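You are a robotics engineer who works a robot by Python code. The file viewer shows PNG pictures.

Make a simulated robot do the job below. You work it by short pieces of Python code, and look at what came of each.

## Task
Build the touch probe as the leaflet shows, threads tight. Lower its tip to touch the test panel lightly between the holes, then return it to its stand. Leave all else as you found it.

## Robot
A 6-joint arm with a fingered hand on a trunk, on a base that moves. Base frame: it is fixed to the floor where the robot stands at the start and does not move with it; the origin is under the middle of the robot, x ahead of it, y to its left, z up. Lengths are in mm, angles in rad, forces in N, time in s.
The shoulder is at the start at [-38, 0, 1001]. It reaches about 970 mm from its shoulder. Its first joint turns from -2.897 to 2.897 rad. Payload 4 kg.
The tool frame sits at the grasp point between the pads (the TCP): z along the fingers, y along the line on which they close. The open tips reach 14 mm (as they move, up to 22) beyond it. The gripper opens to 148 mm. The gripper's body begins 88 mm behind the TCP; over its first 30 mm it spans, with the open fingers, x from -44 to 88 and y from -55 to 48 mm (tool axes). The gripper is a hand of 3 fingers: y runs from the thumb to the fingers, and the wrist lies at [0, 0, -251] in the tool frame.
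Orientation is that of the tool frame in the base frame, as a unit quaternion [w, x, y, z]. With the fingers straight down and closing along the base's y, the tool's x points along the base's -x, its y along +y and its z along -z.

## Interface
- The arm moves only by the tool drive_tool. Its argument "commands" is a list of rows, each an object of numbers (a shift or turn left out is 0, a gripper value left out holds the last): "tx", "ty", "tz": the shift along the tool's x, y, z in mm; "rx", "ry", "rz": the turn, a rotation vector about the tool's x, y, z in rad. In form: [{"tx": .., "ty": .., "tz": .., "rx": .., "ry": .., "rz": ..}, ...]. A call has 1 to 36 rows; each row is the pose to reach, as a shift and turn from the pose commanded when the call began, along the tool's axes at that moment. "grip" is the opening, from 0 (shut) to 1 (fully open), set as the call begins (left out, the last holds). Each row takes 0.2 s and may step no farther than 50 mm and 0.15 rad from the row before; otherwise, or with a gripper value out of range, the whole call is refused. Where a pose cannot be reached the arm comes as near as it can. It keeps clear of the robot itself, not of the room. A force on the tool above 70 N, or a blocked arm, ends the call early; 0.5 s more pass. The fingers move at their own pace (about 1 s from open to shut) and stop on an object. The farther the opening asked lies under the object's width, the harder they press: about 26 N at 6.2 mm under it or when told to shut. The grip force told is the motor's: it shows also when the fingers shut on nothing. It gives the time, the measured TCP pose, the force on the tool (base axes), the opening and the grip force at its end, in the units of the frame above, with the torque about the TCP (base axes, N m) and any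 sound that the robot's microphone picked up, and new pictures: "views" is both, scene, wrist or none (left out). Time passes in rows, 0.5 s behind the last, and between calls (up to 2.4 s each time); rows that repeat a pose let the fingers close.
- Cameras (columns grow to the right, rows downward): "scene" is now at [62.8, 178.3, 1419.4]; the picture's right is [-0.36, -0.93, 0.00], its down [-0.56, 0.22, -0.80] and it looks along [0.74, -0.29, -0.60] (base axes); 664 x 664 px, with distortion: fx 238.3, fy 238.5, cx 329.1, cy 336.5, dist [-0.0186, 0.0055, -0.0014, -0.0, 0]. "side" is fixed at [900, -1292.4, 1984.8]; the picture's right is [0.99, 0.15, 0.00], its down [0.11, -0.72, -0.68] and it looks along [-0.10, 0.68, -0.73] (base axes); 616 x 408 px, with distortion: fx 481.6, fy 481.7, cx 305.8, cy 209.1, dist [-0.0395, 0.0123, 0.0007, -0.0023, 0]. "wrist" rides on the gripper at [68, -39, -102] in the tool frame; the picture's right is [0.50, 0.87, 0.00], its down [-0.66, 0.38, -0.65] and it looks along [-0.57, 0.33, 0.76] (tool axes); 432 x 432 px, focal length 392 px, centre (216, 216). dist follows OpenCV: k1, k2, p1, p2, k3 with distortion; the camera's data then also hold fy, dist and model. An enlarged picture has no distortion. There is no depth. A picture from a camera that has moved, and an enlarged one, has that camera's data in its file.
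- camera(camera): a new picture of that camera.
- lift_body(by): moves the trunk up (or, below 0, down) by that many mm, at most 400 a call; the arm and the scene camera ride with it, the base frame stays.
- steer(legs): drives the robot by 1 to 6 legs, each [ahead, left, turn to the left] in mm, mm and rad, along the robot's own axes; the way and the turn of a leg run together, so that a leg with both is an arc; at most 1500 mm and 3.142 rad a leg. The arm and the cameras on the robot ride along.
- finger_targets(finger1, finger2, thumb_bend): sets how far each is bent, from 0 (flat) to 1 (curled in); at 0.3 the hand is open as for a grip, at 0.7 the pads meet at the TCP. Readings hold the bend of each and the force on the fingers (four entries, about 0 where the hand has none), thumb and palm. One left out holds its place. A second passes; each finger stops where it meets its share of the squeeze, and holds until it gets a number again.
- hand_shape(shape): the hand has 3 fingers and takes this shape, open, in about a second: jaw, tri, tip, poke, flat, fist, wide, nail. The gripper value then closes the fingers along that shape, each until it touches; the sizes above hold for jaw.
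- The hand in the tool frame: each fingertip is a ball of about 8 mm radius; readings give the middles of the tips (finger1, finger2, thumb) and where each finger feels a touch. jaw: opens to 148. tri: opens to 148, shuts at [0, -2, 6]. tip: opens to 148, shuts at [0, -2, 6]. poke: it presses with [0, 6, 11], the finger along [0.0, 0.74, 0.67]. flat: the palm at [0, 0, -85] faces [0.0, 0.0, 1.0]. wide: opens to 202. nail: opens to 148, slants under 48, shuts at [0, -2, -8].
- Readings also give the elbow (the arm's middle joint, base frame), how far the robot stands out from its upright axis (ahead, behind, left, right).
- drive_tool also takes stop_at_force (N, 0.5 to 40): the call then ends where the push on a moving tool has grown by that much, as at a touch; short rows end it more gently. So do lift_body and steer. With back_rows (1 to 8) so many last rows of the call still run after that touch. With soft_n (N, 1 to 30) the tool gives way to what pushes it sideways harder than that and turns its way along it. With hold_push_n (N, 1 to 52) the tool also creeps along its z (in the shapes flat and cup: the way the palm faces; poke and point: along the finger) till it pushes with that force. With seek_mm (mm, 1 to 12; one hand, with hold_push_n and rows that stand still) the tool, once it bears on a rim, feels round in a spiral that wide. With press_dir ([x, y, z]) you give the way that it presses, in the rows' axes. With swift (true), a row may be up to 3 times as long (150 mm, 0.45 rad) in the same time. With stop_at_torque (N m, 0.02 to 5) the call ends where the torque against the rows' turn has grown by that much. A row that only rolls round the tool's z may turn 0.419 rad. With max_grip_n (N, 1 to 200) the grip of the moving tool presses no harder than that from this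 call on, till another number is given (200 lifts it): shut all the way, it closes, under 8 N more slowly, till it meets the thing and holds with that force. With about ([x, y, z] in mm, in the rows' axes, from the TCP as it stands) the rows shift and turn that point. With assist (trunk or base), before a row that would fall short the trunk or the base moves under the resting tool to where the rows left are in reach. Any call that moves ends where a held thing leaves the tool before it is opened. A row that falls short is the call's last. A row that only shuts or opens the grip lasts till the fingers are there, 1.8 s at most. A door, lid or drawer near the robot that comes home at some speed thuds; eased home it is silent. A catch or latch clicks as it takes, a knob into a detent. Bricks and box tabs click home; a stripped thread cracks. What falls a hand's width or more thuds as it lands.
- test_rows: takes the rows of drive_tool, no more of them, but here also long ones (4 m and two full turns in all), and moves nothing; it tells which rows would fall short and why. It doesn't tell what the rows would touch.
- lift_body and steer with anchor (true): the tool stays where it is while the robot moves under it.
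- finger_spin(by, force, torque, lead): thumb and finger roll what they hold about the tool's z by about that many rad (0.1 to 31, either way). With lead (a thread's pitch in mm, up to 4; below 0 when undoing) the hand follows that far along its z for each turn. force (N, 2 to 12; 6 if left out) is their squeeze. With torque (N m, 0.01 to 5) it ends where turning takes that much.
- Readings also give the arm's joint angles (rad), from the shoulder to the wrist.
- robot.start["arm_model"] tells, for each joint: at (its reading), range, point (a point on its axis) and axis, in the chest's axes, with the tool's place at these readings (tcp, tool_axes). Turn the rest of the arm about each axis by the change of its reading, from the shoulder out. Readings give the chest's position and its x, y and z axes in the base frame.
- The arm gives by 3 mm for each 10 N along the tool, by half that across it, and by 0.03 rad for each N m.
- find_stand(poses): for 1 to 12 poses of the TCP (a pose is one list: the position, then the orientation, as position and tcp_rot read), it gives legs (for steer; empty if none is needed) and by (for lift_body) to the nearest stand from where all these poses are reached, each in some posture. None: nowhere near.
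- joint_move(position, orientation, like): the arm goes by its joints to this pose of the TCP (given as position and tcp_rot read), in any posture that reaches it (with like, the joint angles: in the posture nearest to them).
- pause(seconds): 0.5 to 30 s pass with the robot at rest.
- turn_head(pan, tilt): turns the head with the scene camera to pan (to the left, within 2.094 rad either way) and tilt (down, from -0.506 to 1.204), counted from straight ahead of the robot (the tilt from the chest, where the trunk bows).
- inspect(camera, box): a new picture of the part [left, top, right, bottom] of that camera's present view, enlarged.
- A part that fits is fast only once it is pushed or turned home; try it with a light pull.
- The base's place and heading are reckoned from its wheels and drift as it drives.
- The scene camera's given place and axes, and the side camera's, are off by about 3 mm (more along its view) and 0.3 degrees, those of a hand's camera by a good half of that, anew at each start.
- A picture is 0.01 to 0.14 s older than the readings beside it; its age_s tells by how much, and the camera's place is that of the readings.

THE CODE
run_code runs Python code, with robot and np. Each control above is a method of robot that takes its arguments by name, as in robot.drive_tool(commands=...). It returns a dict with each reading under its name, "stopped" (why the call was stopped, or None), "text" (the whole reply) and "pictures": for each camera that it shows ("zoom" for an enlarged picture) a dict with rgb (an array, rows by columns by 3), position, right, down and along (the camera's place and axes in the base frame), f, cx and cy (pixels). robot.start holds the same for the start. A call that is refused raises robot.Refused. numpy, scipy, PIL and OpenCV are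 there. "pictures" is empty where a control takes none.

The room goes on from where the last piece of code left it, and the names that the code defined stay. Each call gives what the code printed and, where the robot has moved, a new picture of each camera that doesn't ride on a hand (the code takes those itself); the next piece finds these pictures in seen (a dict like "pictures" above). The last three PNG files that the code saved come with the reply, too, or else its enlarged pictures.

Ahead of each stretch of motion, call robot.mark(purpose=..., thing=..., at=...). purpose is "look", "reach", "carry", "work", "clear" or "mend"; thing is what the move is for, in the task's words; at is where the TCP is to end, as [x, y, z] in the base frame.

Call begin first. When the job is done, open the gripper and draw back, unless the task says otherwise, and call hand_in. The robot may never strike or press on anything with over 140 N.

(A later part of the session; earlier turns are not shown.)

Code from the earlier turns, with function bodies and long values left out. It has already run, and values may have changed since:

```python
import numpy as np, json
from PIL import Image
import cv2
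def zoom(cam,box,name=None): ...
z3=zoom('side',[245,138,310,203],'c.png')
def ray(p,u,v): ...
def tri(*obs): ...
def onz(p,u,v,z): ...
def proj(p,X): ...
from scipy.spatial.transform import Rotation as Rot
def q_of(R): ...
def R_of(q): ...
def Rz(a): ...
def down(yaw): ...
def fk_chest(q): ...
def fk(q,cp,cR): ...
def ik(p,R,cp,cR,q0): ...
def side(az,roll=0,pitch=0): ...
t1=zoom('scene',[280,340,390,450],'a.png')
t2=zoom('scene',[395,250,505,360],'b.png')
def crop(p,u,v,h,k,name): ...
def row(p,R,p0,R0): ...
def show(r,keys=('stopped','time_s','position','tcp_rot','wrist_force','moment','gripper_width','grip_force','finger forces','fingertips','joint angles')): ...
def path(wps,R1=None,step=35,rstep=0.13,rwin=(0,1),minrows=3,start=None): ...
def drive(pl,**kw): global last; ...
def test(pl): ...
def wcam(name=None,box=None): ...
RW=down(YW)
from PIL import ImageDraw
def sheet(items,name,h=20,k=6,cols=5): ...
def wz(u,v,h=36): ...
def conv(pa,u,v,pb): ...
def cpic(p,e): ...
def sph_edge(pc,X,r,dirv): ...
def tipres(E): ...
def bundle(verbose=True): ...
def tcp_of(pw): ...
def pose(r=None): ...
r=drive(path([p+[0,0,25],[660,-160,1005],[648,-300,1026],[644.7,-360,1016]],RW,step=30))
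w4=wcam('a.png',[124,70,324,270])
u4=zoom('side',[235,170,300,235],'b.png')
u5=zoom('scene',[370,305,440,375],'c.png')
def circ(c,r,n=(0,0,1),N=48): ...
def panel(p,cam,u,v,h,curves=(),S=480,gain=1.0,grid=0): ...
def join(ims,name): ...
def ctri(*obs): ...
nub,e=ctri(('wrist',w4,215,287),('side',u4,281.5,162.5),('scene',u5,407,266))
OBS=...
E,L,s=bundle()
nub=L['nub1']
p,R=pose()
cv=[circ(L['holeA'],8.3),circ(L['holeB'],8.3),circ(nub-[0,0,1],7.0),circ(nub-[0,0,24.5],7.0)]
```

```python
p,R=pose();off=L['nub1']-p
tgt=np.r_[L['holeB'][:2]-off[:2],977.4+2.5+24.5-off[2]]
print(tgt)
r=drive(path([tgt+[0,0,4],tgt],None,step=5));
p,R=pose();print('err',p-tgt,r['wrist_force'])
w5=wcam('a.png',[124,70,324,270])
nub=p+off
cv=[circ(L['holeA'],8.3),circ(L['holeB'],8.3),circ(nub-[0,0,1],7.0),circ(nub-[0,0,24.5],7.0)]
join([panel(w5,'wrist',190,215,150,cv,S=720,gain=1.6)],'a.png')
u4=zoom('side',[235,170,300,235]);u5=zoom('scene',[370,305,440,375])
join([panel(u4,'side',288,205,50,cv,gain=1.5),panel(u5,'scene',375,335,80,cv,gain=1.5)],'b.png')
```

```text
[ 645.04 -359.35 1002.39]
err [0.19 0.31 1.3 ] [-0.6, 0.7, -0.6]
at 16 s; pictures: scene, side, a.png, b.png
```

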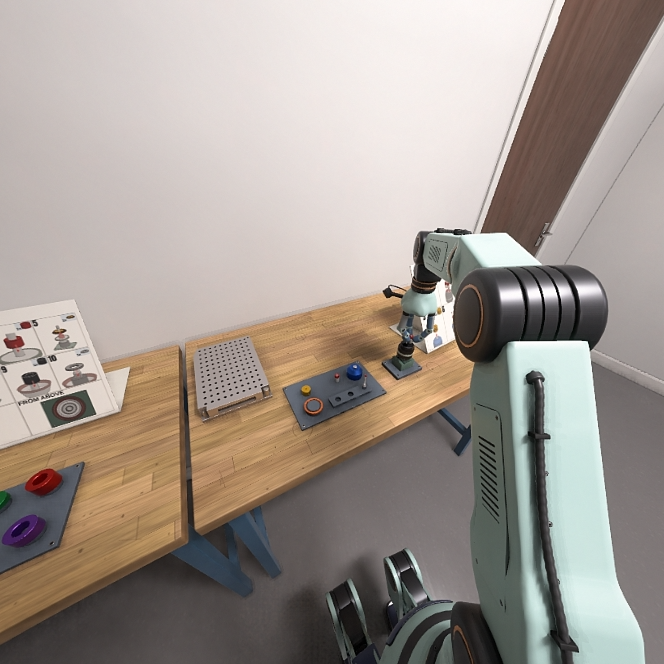

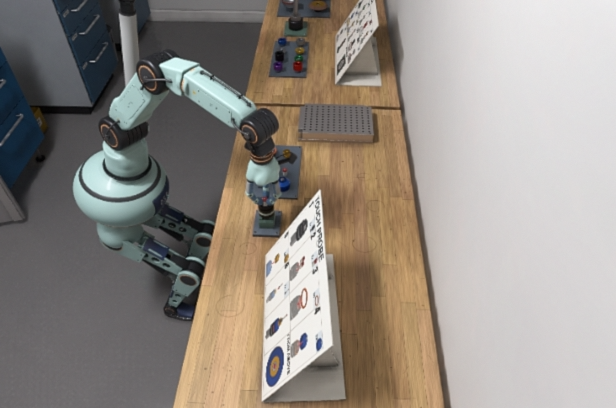

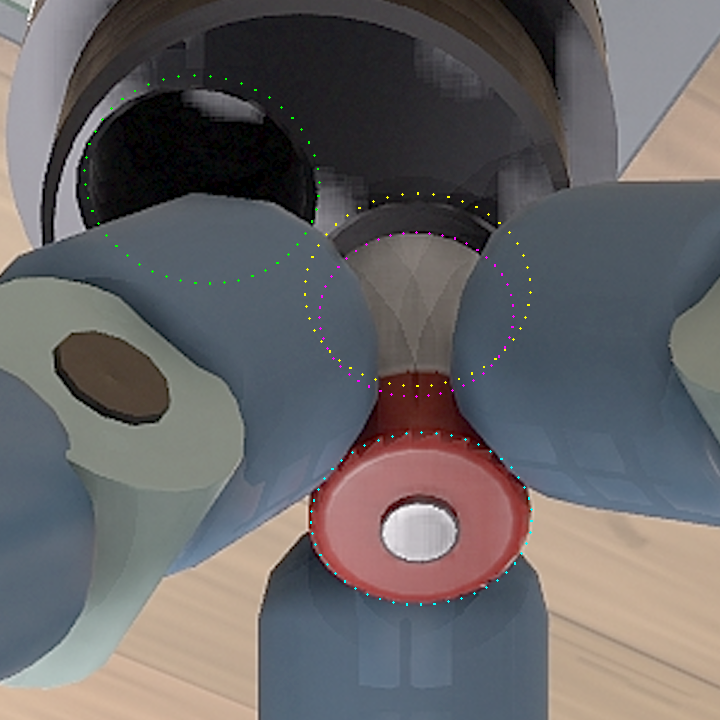

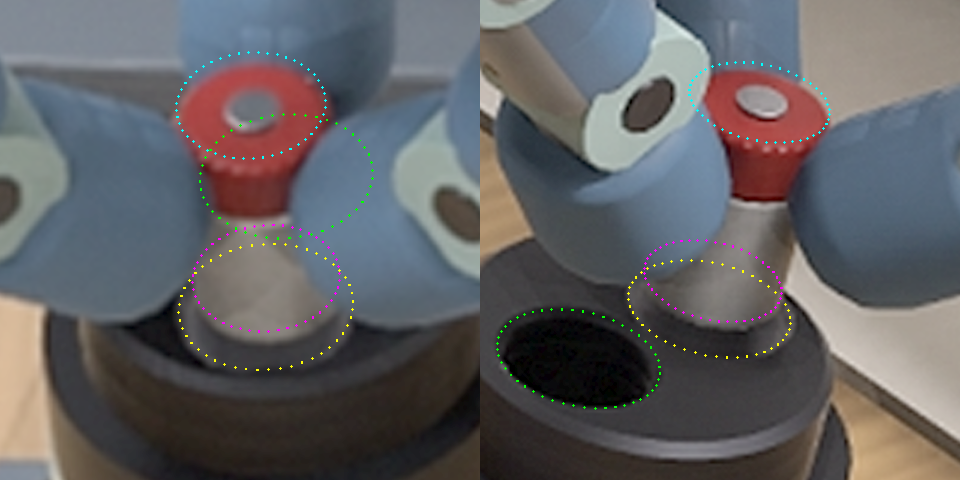

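```python
last=robot.drive_tool(commands=[dict(tz=float(z)) for z in np.linspace(1.5,10.5,7)],stop_at_force=4);show(last)
u4=zoom('side',[235,170,300,235]);u5=zoom('scene',[370,305,440,375]);w5=wcam(None,[124,70,324,270])
join([panel(u4,'side',288,205,50,[],gain=1.5),panel(u5,'scene',375,335,80,[],gain=1.5),panel(w5,'wrist',215,215,150,[],gain=1.5)],'b.png')
```

```text
stopped : None
time_s : 18.0
position : [646.1, -359.1, 993.4]
tcp_rot : [0.002, 0.999, 0.046, -0.001]
wrist_force : [0.6, -0.1, -0.2]
moment : [0.0, -0.02, -0.01]
gripper_width : 10.0
grip_force : 7.0
finger forces : [6.8, 6.9, 0.1, 0.0, 5.7, 0.1]
fingertips : [[11.5, 5.2, 5.6], [-11.5, 7.1, 6.7], [-0.5, -11.8, 6.5]]
joint angles : [0.485, 0.435, 0.0, 1.189, 0.091, 1.346, 0.976]
EXTRA ['touch: [[4.9, 3.9, 6.0], [-7.1, 5.5, 6.4], [0.2, -5.7, 6.2]]', "joints allow a turn about the tool's z of: [1.92, -3.84]"]
at 18 s; pictures: scene, side, b.png
```

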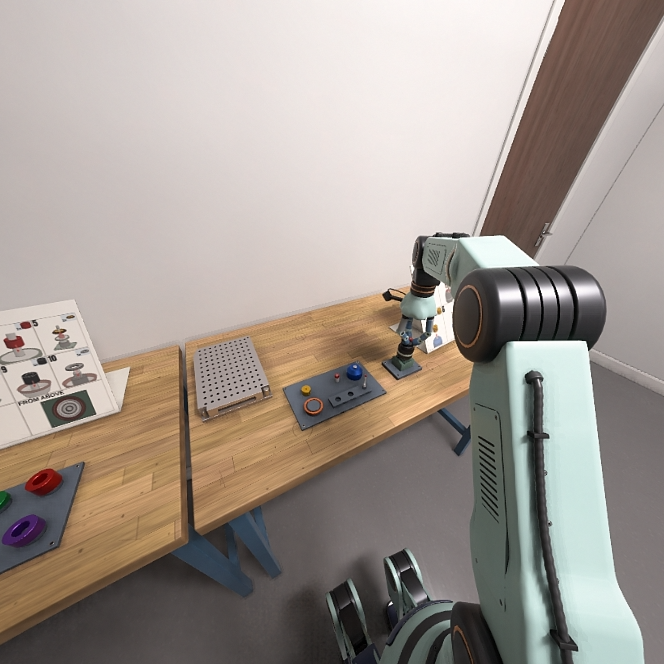

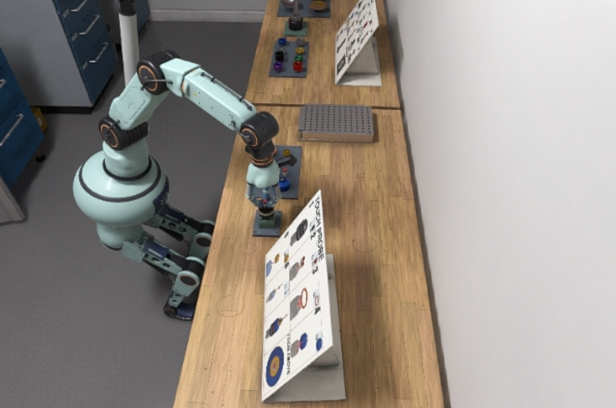

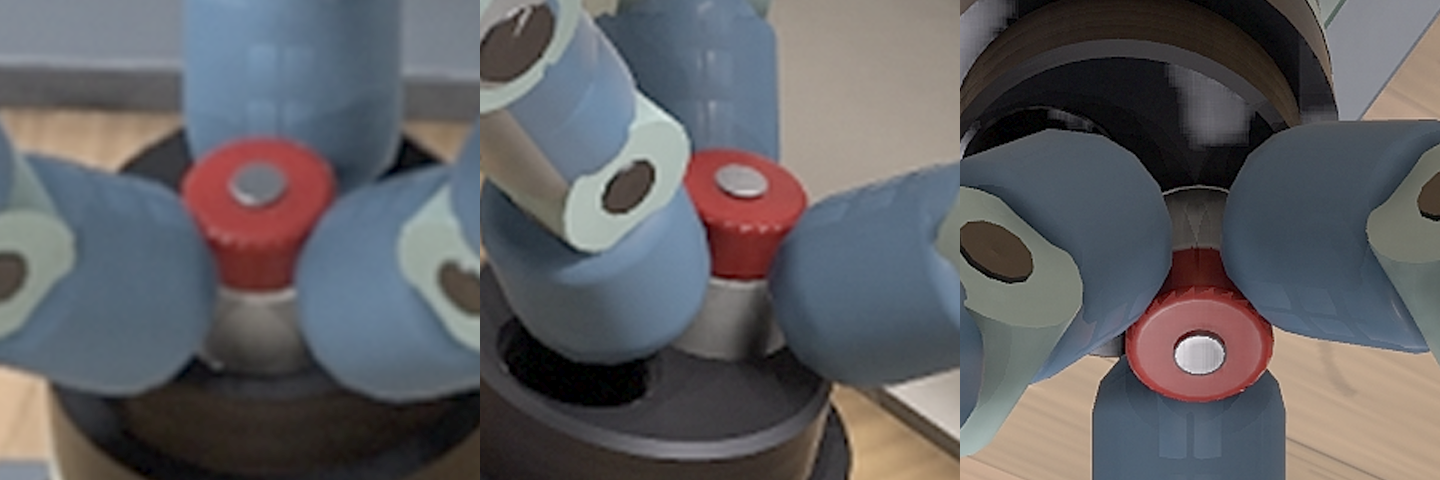

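```python
robot.mark(purpose='clear',thing='first cell',at=[645,-359,1010])
last=robot.drive_tool(commands=[dict(tz=0),dict(tz=0),dict(tz=-5),dict(tz=-14)],grip=28/148);show(last)
u4=zoom('side',[235,170,300,235]);u5=zoom('scene',[370,305,440,375]);w5=wcam(None,[124,70,324,270])
nub,e=ctri(('side',u4,291,212),('scene',u5,372,350))
join([panel(u4,'side',288,215,50,[],gain=1.5,grid=10),panel(u5,'scene',365,345,80,[],gain=1.5,grid=20),panel(w5,'wrist',215,165,150,[],gain=1.5,grid=50)],'b.png')
```

```text
stopped : None
time_s : 19.8
position : [645.4, -359.3, 1007.5]
tcp_rot : [0.002, 0.999, 0.046, 0.0]
wrist_force : [-0.5, -0.7, -0.4]
moment : [0.04, -0.01, -0.03]
gripper_width : 27.9
grip_force : 0.0
finger forces : [0.1, 0.0, 0.0, 0.1, 0.0, 0.0]
fingertips : [[19.5, 11.2, 5.2], [-19.3, 10.7, 6.2], [-0.2, -22.1, 5.9]]
joint angles : [0.487, 0.429, 0.0, 1.157, 0.089, 1.382, 0.977]
EXTRA ["joints allow a turn about the tool's z of: [1.92, -3.84]"]
at 20 s; pictures: scene, side, b.png
```

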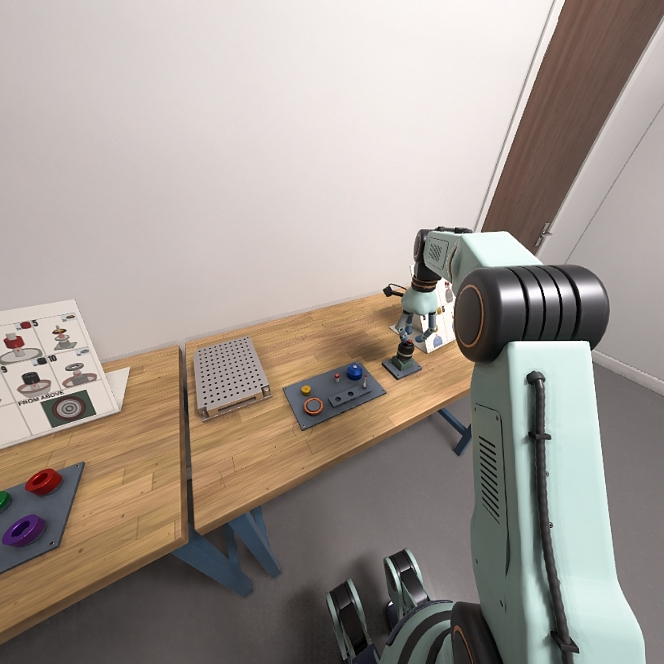

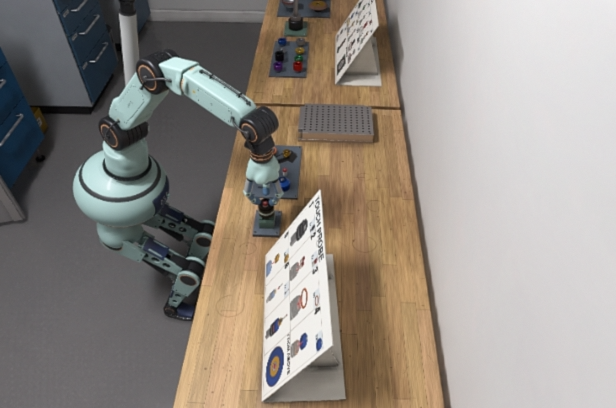

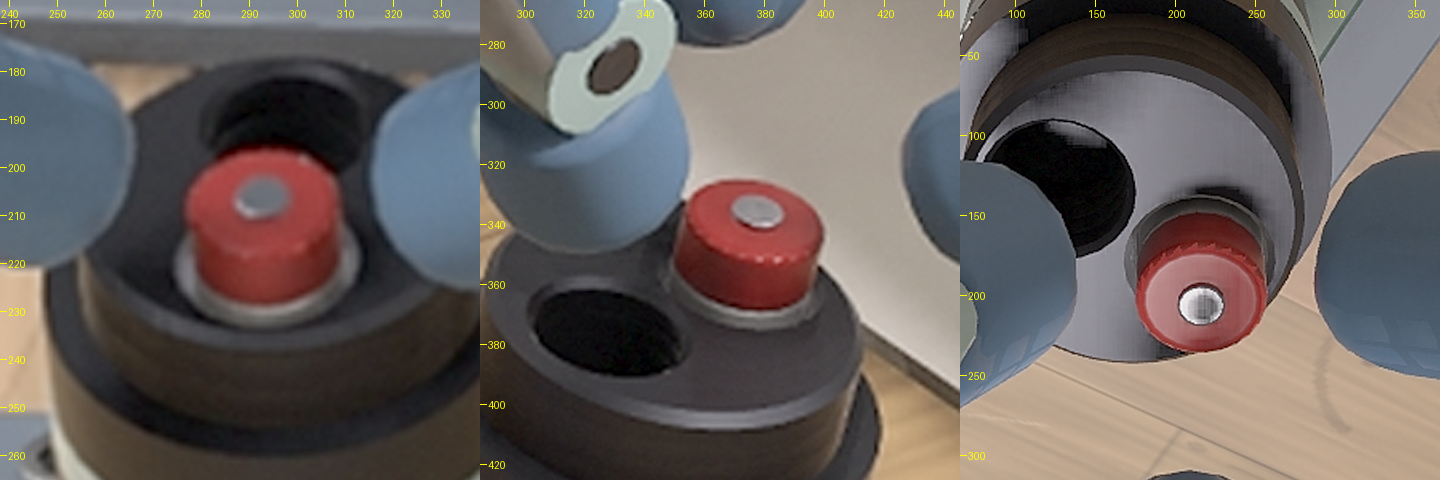

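```python
nubB,e=ctri(('side',u4,292.7,206),('scene',u5,377.5,335.5),('wrist',w5,215.5,206));print(nubB,e)
cv=[circ(L['holeA']-[0,0,d],7.4) for d in (12,16,20,24)]
join([panel(w4,'wrist',140,90,70,cv,S=600,gain=1.8),panel(t2,'scene',425,210,70,[],S=600)],'a.png')
z8=zoom('side',[265,275,330,325]);join([panel(z8,'side',250,200,130,[],S=600)],'b.png')
```

```text
[ 644.2 -360.2  986.2] [0.2 0.3 0.4]
at 20 s; pictures: a.png, b.png
```

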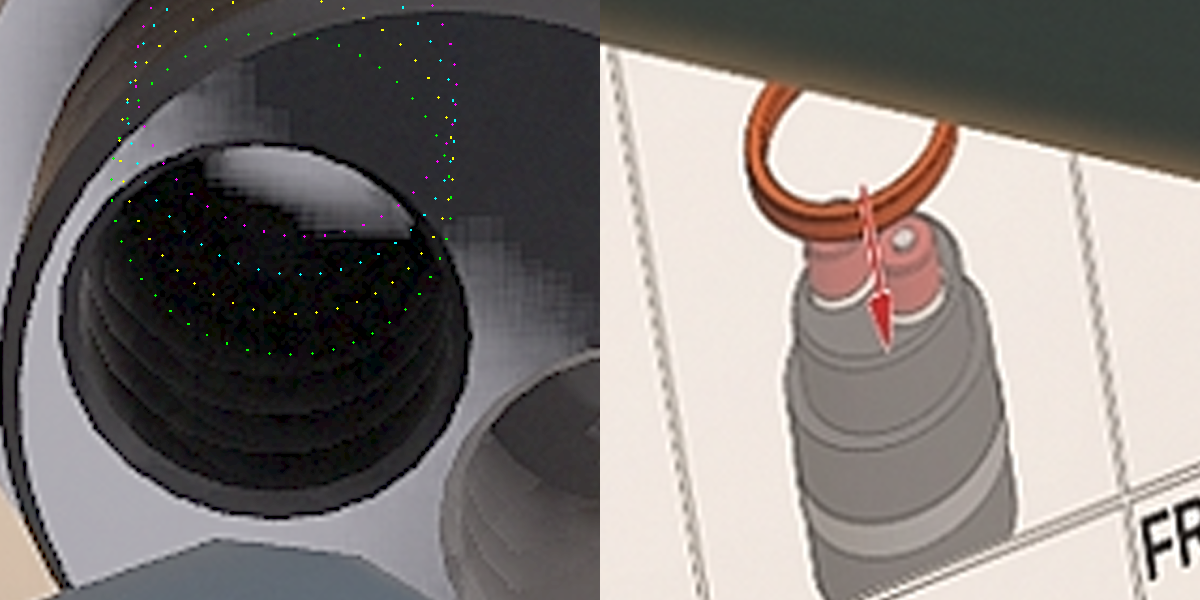

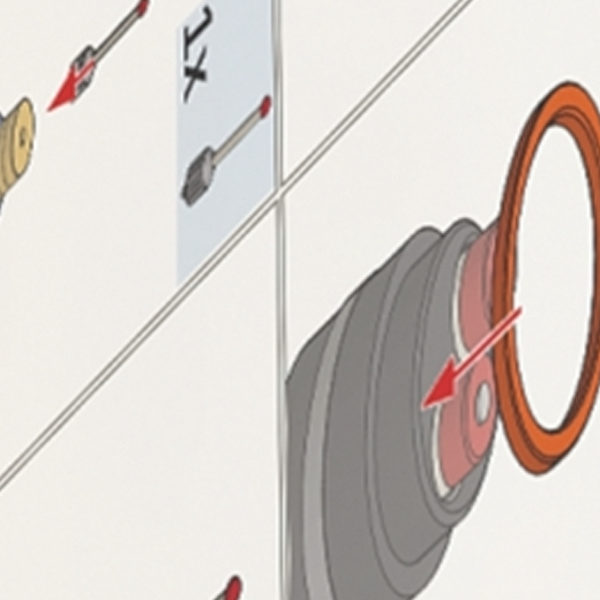

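```python
def pose(r=None):
    if r is not None: return np.array(r['position'],float),R_of(r['tcp_rot'])
    p,R=tcp_of(wcam());p2,R2=pose(last)
    return (p+p2)/2,Rot.from_matrix(R+R2).as_matrix() if False else Rot.from_matrix(np.array([R,R2])).mean().as_matrix()
c2=L['cell2']
robot.mark(purpose='reach',thing='second cell',at=[660,-132,914.5])
r=drive(path([[648,-310,1015],[657,-170,985],[c2[0]+0.5,c2[1]+0.5,945],[c2[0]+0.5,c2[1]+0.5,915]],RW,step=26));show(r)
w2=wcam(None,[108,90,324,306]);u3=zoom('scene',[300,340,370,410]);u4=zoom('side',[260,140,320,195])
p,R=pose();print(p,'cell in tool',R.T@(c2-p))
cv=[circ(c2-[0,0,1],7),circ(p+R@[-0.3,0,0]-[0,0,p[2]-c2[2]+1],7)]
join([panel(w2,'wrist',225,215,150,cv,gain=1.5,grid=50),panel(u3,'scene',340,320,120,cv,grid=20)],'a.png')
```

```text
stopped : None
time_s : 23.3
position : [659.8, -131.6, 913.6]
tcp_rot : [-0.002, 0.999, 0.05, 0.0]
wrist_force : [0.4, 0.6, 0.0]
moment : [0.05, 0.0, 0.03]
gripper_width : 27.9
grip_force : 0.0
finger forces : [0.0, 0.0, 0.0, 0.1, 0.0, 0.0]
fingertips : [[19.5, 11.2, 5.2], [-19.3, 10.7, 6.2], [-0.2, -22.1, 5.9]]
joint angles : [0.051, 0.354, 0.0, 1.525, 0.014, 1.066, 1.408]
EXTRA ["joints allow a turn about the tool's z of: [1.571, -4.363]"]
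[ 660.09 -132.31  914.25] cell in tool [-0.27 -0.16  1.18]
at 23 s; pictures: scene, side, a.png
```

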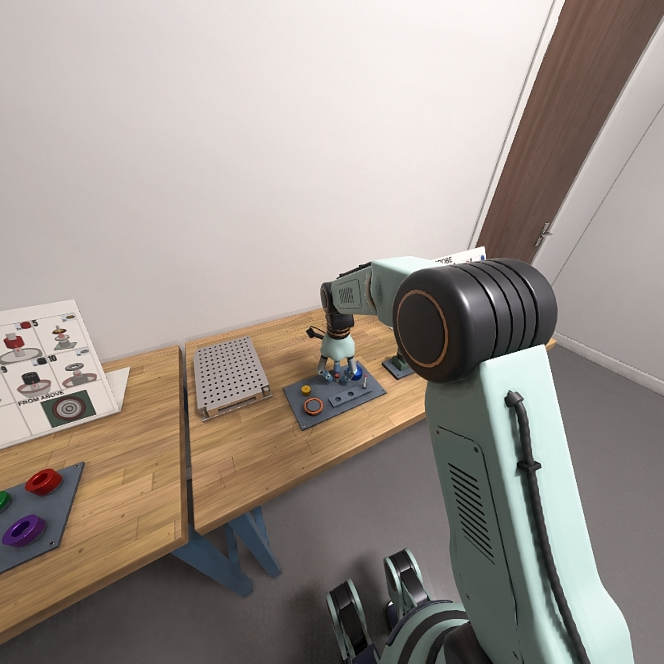

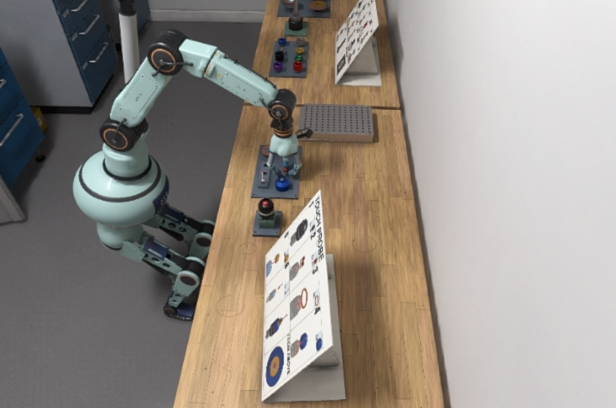

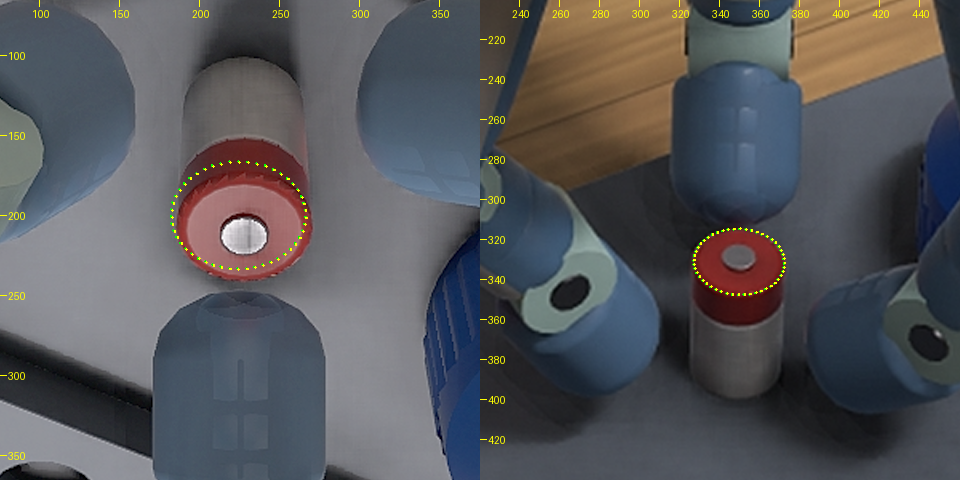

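```python
last=robot.drive_tool(commands=[dict(tz=-1.2)]*3,grip=0,max_grip_n=7);show(last,('stopped','position','gripper_width','finger forces','fingertips'))
assert min(np.array(last['finger forces'])[[0,1,4]])>0.8
robot.mark(purpose='carry',thing='second cell',at=[643.4,-341.7,993])
p,R=pose()
r=drive(path([p+[0,0,28],[655,-180,1005],[646,-300,1022],[644.5,-342,1012]],RW,step=30));show(r)
def look3(c,wbox=[124,70,324,270]):
    global w5,u4,u5
    w5=wcam(None,wbox);u4=zoom('side',[235,170,300,235]);u5=zoom('scene',[370,305,440,375])
look3(0)
join([panel(u4,'side',288,175,50,[],gain=1.5,grid=10),panel(u5,'scene',355,315,80,[],gain=1.5,grid=20),panel(w5,'wrist',235,215,150,[],gain=1.5,grid=50)],'b.png')
```

```text
stopped : None
position : [660.5, -131.9, 916.0]
gripper_width : 10.8
finger forces : [3.2, 3.3, 0.0, 0.0, 2.7, 0.1]
fingertips : [[10.6, 6.2, 6.1], [-12.1, 6.9, 6.1], [0.3, -13.0, 6.0]]
EXTRA ['mean force: [0.3, -0.22, 0.29]', 'touch: [[5.6, 4.2, 6.3], [-7.3, 3.7, 6.1], [0.1, -7.0, 6.1]]', "joints allow a turn about the tool's z of: [1.571, -4.363]"]
stopped : None
time_s : 27.4
position : [643.4, -342.7, 1013.5]
tcp_rot : [0.0, 0.999, 0.046, -0.001]
wrist_force : [0.4, 1.0, -0.8]
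moment : [-0.04, -0.04, 0.01]
gripper_width : 12.2
grip_force : 7.2
finger forces : [6.2, 6.0, 0.0, 0.1, 5.3, 0.0]
fingertips : [[11.1, 5.8, 4.7], [-12.1, 6.9, 6.1], [0.1, -13.9, 4.7]]
joint angles : [0.464, 0.398, 0.0, 1.19, 0.087, 1.381, 1.0]
EXTRA ['touch: [[5.9, 4.0, 5.5], [-7.0, 3.4, 6.7], [0.2, -7.8, 5.5]]', "joints allow a turn about the tool's z of: [1.92, -4.014]"]
at 27 s; pictures: scene, side, b.png
```

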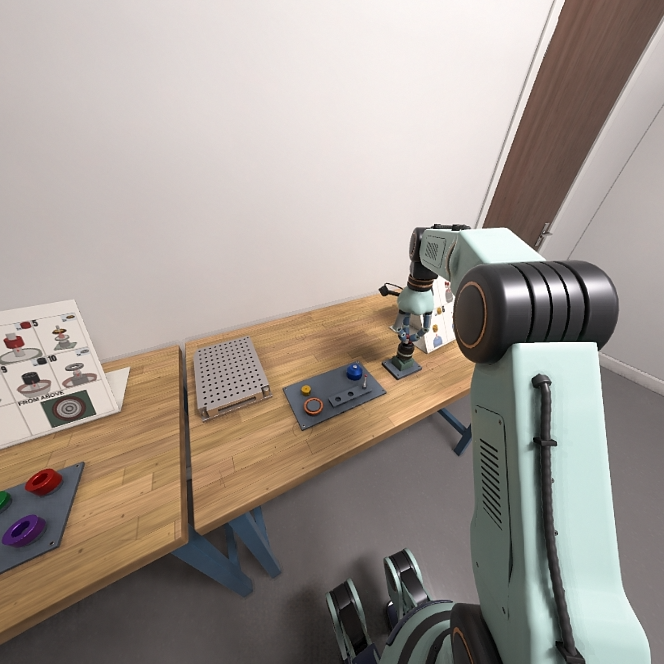

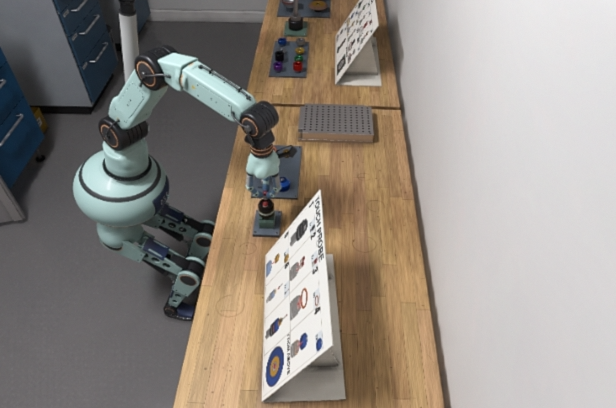

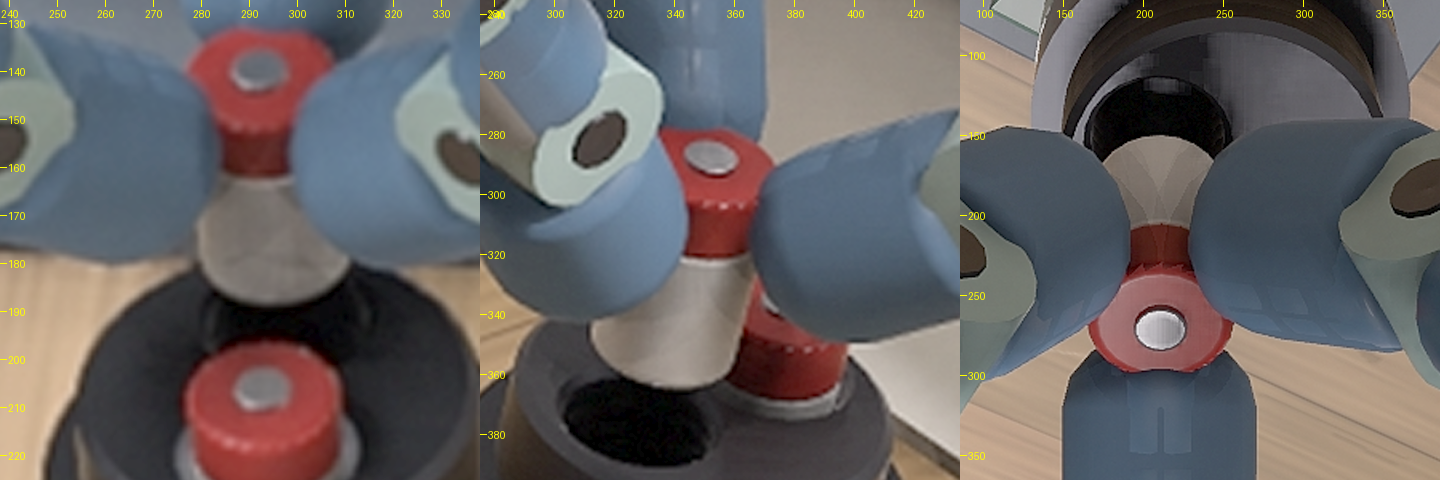

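```python
nub,e=ctri(('side',u4,292,139.7),('scene',u5,352,287.3));print(nub,e)
nubw,e=ctri(('side',u4,292,139.7),('scene',u5,352,287.3),('wrist',w5,210.5,270.5));print(nubw,e)
print('to hole',L['holeA']-nub)
cv=[circ(L['holeA'],8.3),circ(nub-[0,0,1],7.0),circ(nub-[0,0,24.5],7.0)]
join([panel(u4,'side',288,175,50,cv,gain=1.5),panel(u5,'scene',355,325,80,cv,gain=1.5),panel(w5,'wrist',215,195,130,cv,gain=1.5)],'b.png')
```

```text
[ 642.1 -343.1 1011.5] [0. 0.]
[ 642.1 -343.1 1011.5] [0.1 0.1 0. ]
to hole [  0.37   0.48 -34.35]
at 27 s; pictures: b.png
```

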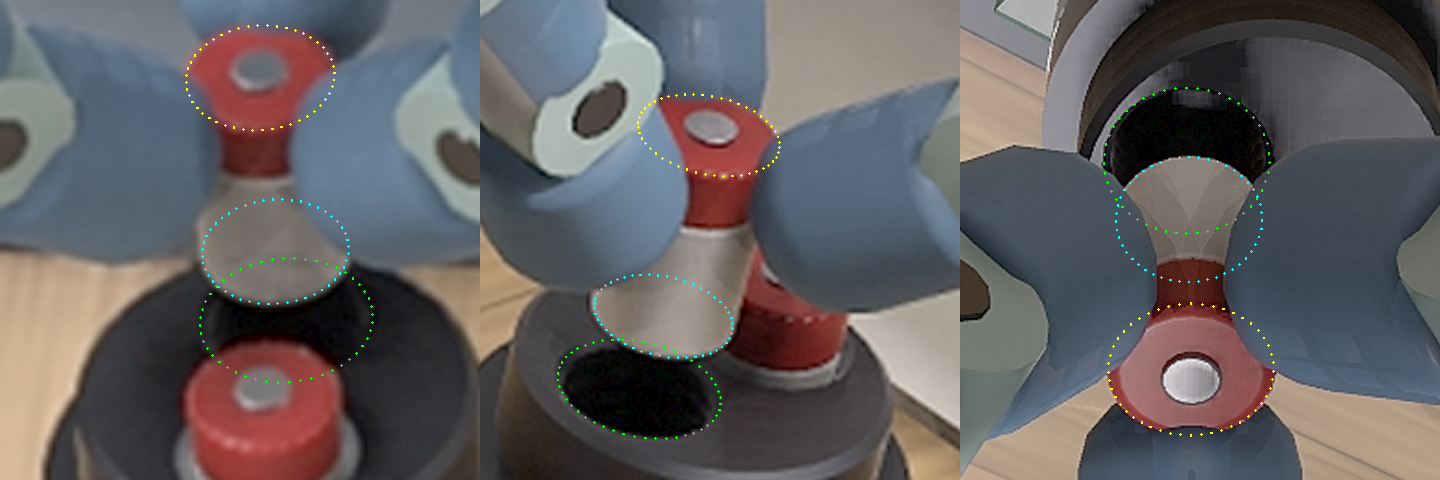

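```python
def rel(dps,**kw):
    """rows given as shifts in the base frame from the commanded pose"""
    global last
    R=R_of(last['tcp_rot'])
    rows=[dict(zip(('tx','ty','tz'),map(float,R.T@np.array(d,float)))) for d in dps]
    last=robot.drive_tool(commands=rows,**kw);return last
r=rel([[0.3,0.3,-3],[0.4,0.4,-6]]+[[0.4,0.4,-z] for z in np.linspace(8,19,7)],stop_at_force=4);show(r)
if r['stopped'] is None:
    robot.mark(purpose='clear',thing='second cell',at=[643,-342,1012])
    r=rel([[0,0,0],[0,0,0],[0,0,6],[0,0,18]],grip=28/148);show(r,('stopped','position'))
look3(0)
join([panel(u4,'side',288,195,50,[],gain=1.5,grid=10),panel(u5,'scene',355,345,80,[],gain=1.5,grid=20),panel(w5,'wrist',235,175,150,[],gain=1.5,grid=50)],'b.png')
```

```text
stopped : None
time_s : 29.5
position : [643.7, -342.1, 993.8]
tcp_rot : [0.001, 0.999, 0.046, -0.001]
wrist_force : [-0.2, -0.3, -0.7]
moment : [-0.03, 0.02, 0.0]
gripper_width : 12.2
grip_force : 7.2
finger forces : [6.3, 6.1, 0.1, 0.0, 5.2, 0.0]
fingertips : [[11.1, 5.8, 4.7], [-12.1, 6.9, 6.1], [0.1, -13.9, 4.7]]
joint angles : [0.459, 0.408, 0.0, 1.23, 0.086, 1.33, 1.002]
EXTRA ['touch: [[6.3, 3.9, 4.9], [-7.2, 3.8, 5.4], [0.5, -7.3, 4.7]]', "joints allow a turn about the tool's z of: [1.92, -4.014]"]
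stopped : None
position : [644.5, -342.0, 1011.8]
EXTRA ["joints allow a turn about the tool's z of: [1.92, -4.014]"]
at 31 s; pictures: scene, side, b.png
```

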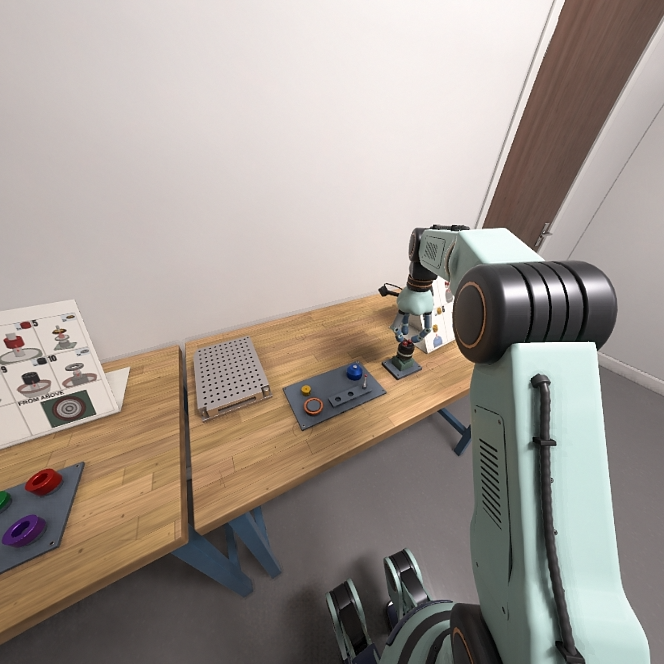

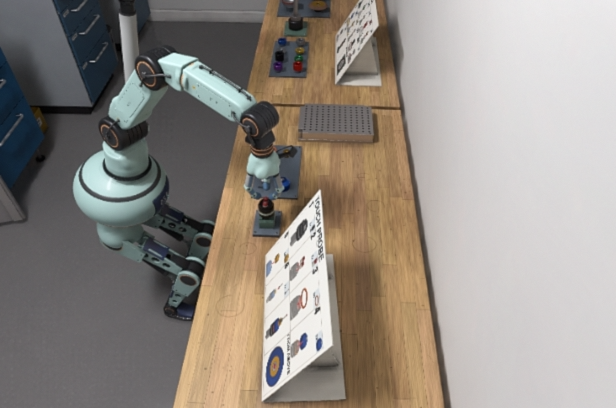

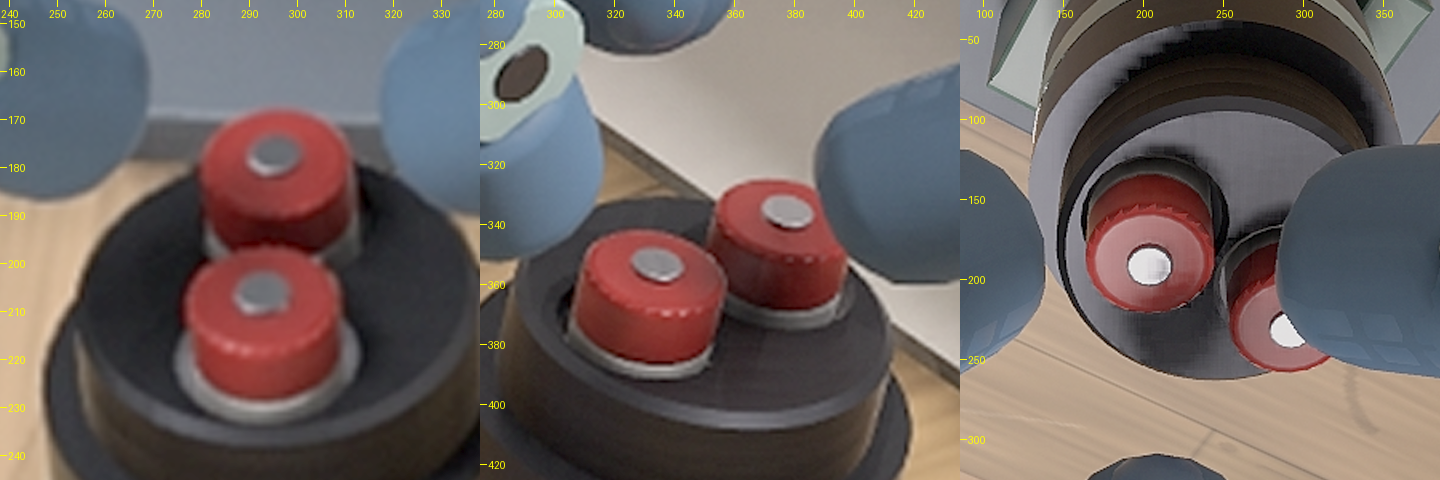

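```python
nubA,e=ctri(('side',u4,295,177.3),('scene',u5,334.3,353),('wrist',w5,203.5,191.5));print(nubA,e,nubB)
B=np.r_[(L['holeA'][:2]+L['holeB'][:2])/2,0];print(B)
Z=lambda z:np.array([0,0,z])
cv=[circ(B+Z(976.3),20),circ(B+Z(964),20),circ(B+Z(964),24),circ(B+Z(930),24)]
join([panel(u4,'side',297,240,80,cv,gain=1.5,S=600),panel(u5,'scene',342,425,110,cv,gain=1.5,S=600)],'a.png')
P=np.r_[L['post'][:2],0]
cv=[circ(P+Z(907.2),16),circ(P+Z(904),20),circ(P+Z(903),24),circ(P+Z(888),21)]
join([panel(z3,'side',256,88,55,cv,S=600),panel(t1,'scene',201,403,68,cv,S=600)],'b.png')
```

```text
[ 642.1 -343.   986.4] [0.4 0.5 0.6] [ 644.2 -360.2  986.2]
[ 643.28 -351.46    0.  ]
at 31 s; pictures: a.png, b.png
```

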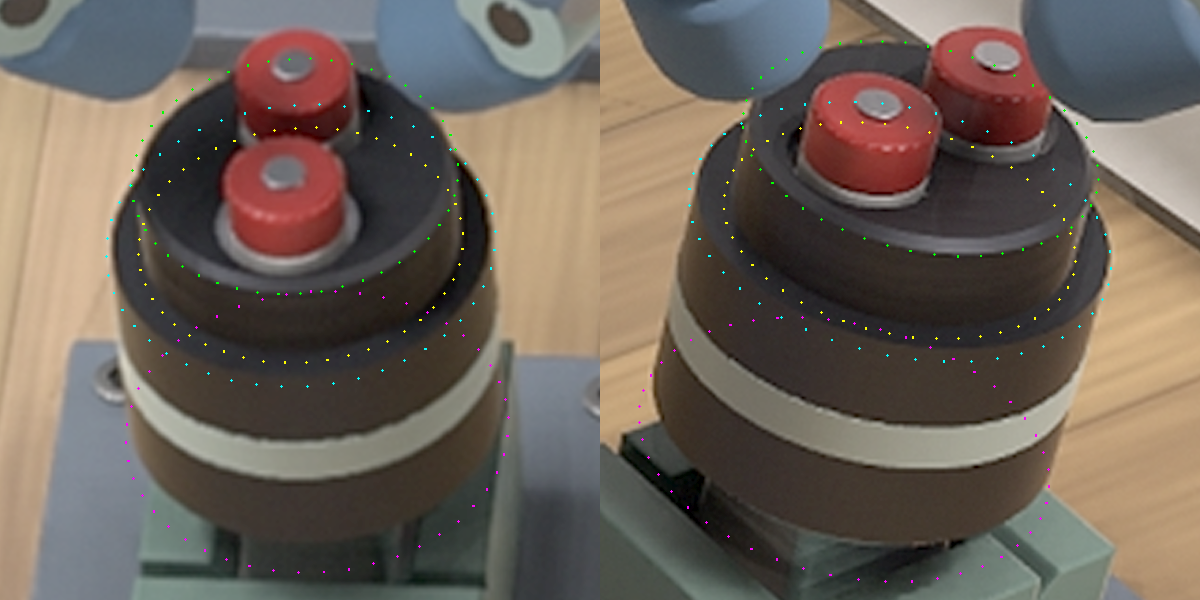

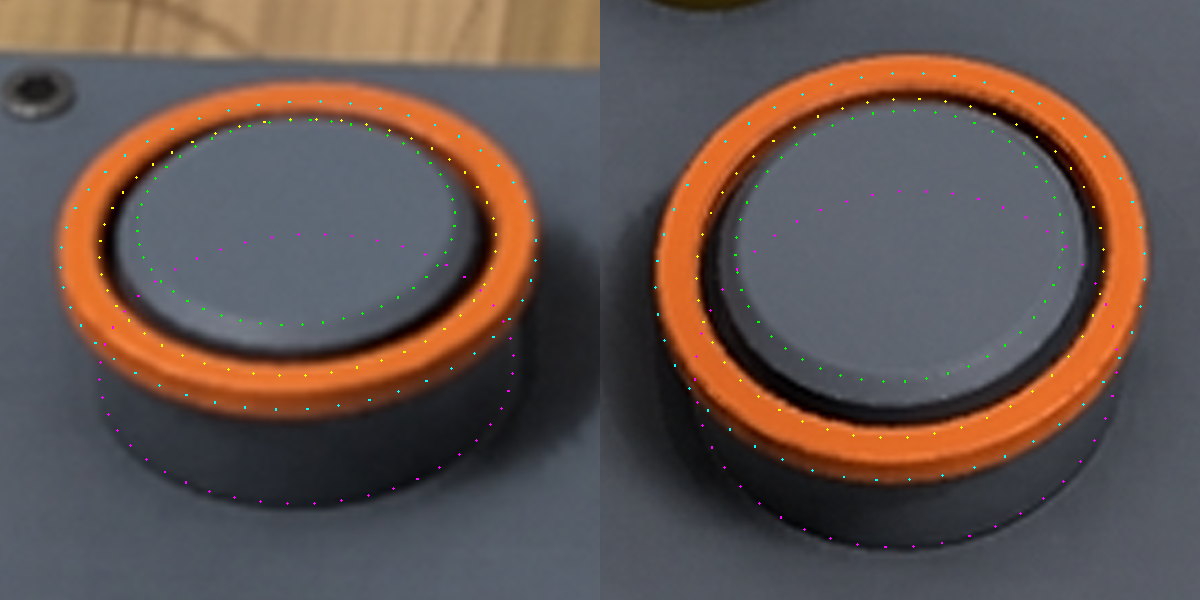

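```python
RC=np.array([587.9,-34.7,904.0])
robot.mark(purpose='reach',thing='ring',at=[588,-35,910])
r=drive(path([[635,-290,1020],[595,-80,985],[RC[0],RC[1]+0.3,940],[RC[0],RC[1]+0.3,910.3]],RW,step=30),grip=62/148);show(r)
w2=wcam();u3=zoom('scene',[280,365,350,435]);u4=zoom('side',[240,125,305,180])
p,R=pose();print(p,'ring in tool',R.T@(RC-p))
tips=[p+R@np.array(t) for t in last['fingertips']]
cv=[circ(RC+Z(2),24.2),circ(RC-Z(2),24.2),np.array(tips)]
join([panel(w2,'wrist',220,190,150,cv,grid=50,S=600),panel(u3,'scene',310,380,180,cv,grid=50,S=600)],'a.png')
join([panel(u4,'side',290,205,130,cv,grid=50,S=700)],'b.png')
```

```text
stopped : None
time_s : 35.2
position : [587.2, -33.7, 910.7]
tcp_rot : [-0.001, 0.999, 0.05, 0.001]
wrist_force : [-0.9, 0.5, 0.0]
moment : [0.0, 0.06, -0.02]
gripper_width : 63.2
grip_force : 0.0
finger forces : [0.0, 0.1, 0.0, 0.0, 0.0, 0.0]
fingertips : [[32.9, 20.3, 6.1], [-33.5, 19.8, 6.1], [-0.4, -38.3, 5.4]]
joint angles : [-0.164, 0.195, 0.0, 1.806, -0.038, 0.946, 1.649]
EXTRA ["joints allow a turn about the tool's z of: [1.222, -4.538]"]
[587.84 -33.6  910.49] ring in tool [-0.06  1.11  6.49]
at 35 s; pictures: scene, side, a.png, b.png
```

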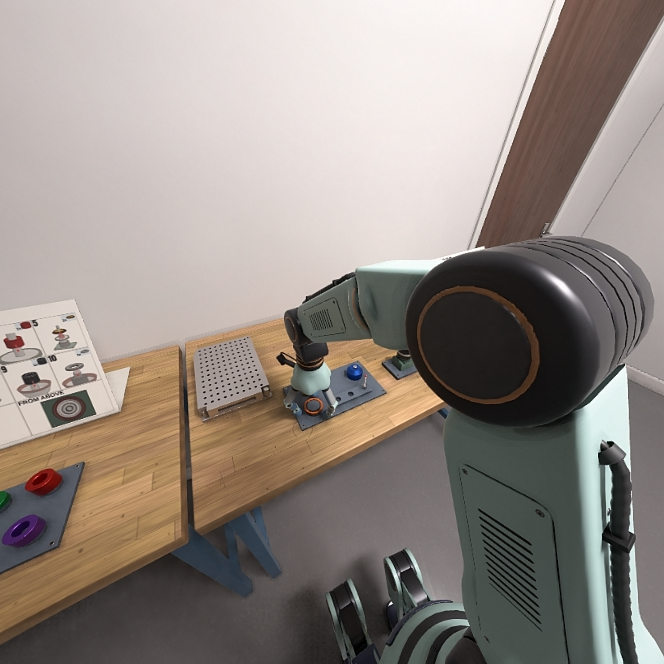

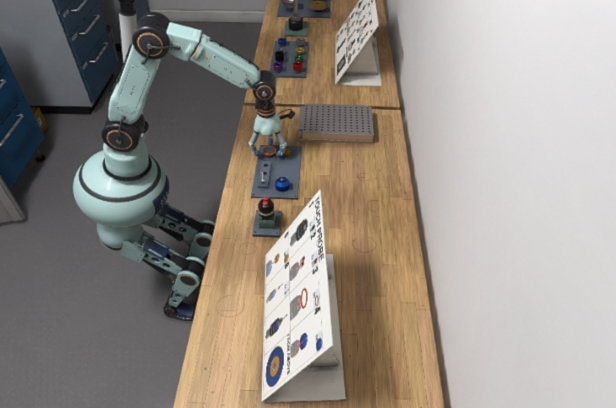

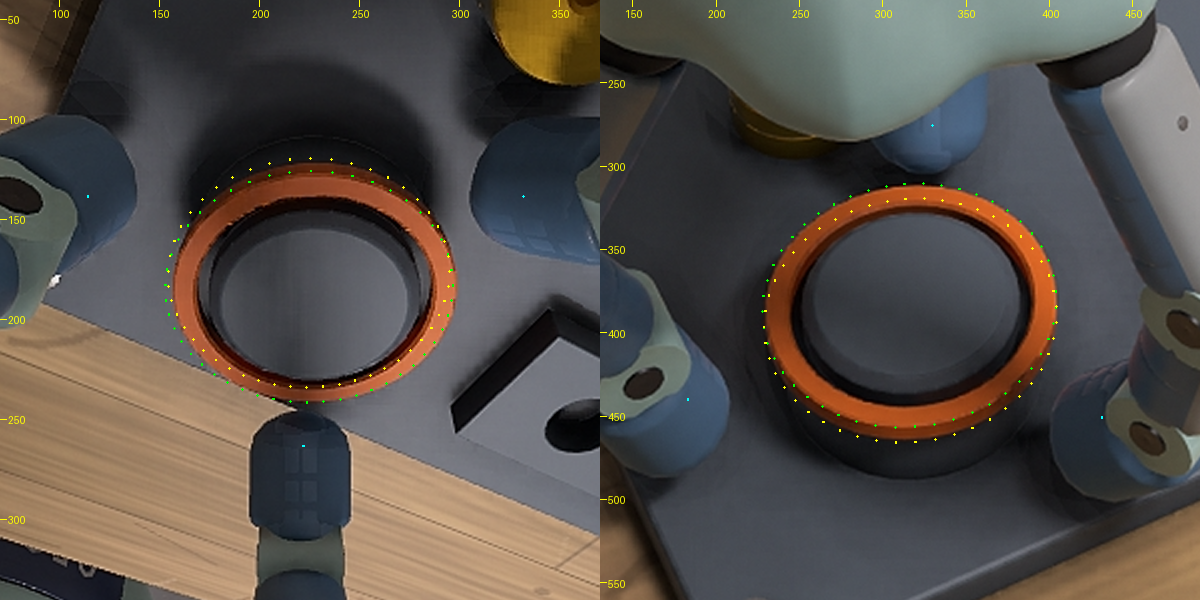

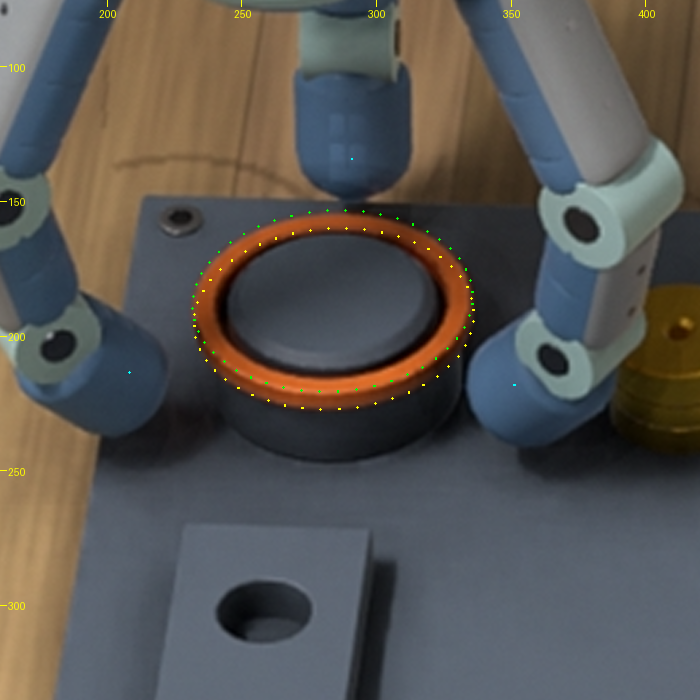

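```python
r=rel([[0.6,-1.5,-0.8]]*3,grip=0,max_grip_n=6);show(r)
w2=wcam();u3=zoom('scene',[280,365,350,435]);u4=zoom('side',[240,125,305,180])
cv=[circ(RC+Z(2),24.0)]
join([panel(w2,'wrist',220,190,130,cv,grid=50),panel(u3,'scene',310,380,150,cv,grid=50),panel(u4,'side',285,195,100,cv,grid=50)],'a.png')
```

```text
stopped : None
time_s : 36.3
position : [588.1, -34.8, 909.6]
tcp_rot : [-0.001, 0.999, 0.05, 0.001]
wrist_force : [0.3, 0.1, 0.9]
moment : [0.01, -0.01, -0.01]
gripper_width : 44.2
grip_force : 6.1
finger forces : [1.3, 1.5, 0.0, 0.1, 1.7, 0.0]
fingertips : [[26.8, 16.1, 5.8], [-26.2, 15.7, 6.0], [0.5, -30.4, 5.9]]
joint angles : [-0.161, 0.197, 0.0, 1.806, -0.037, 0.944, 1.646]
EXTRA ['mean force: [-0.14, 0.31, 0.39]', 'touch: [[21.1, 13.5, 5.8], [-20.8, 12.0, 5.9], [1.0, -23.1, 5.7]]', "joints allow a turn about the tool's z of: [1.222, -4.538]"]
at 36 s; pictures: scene, side, a.png
```

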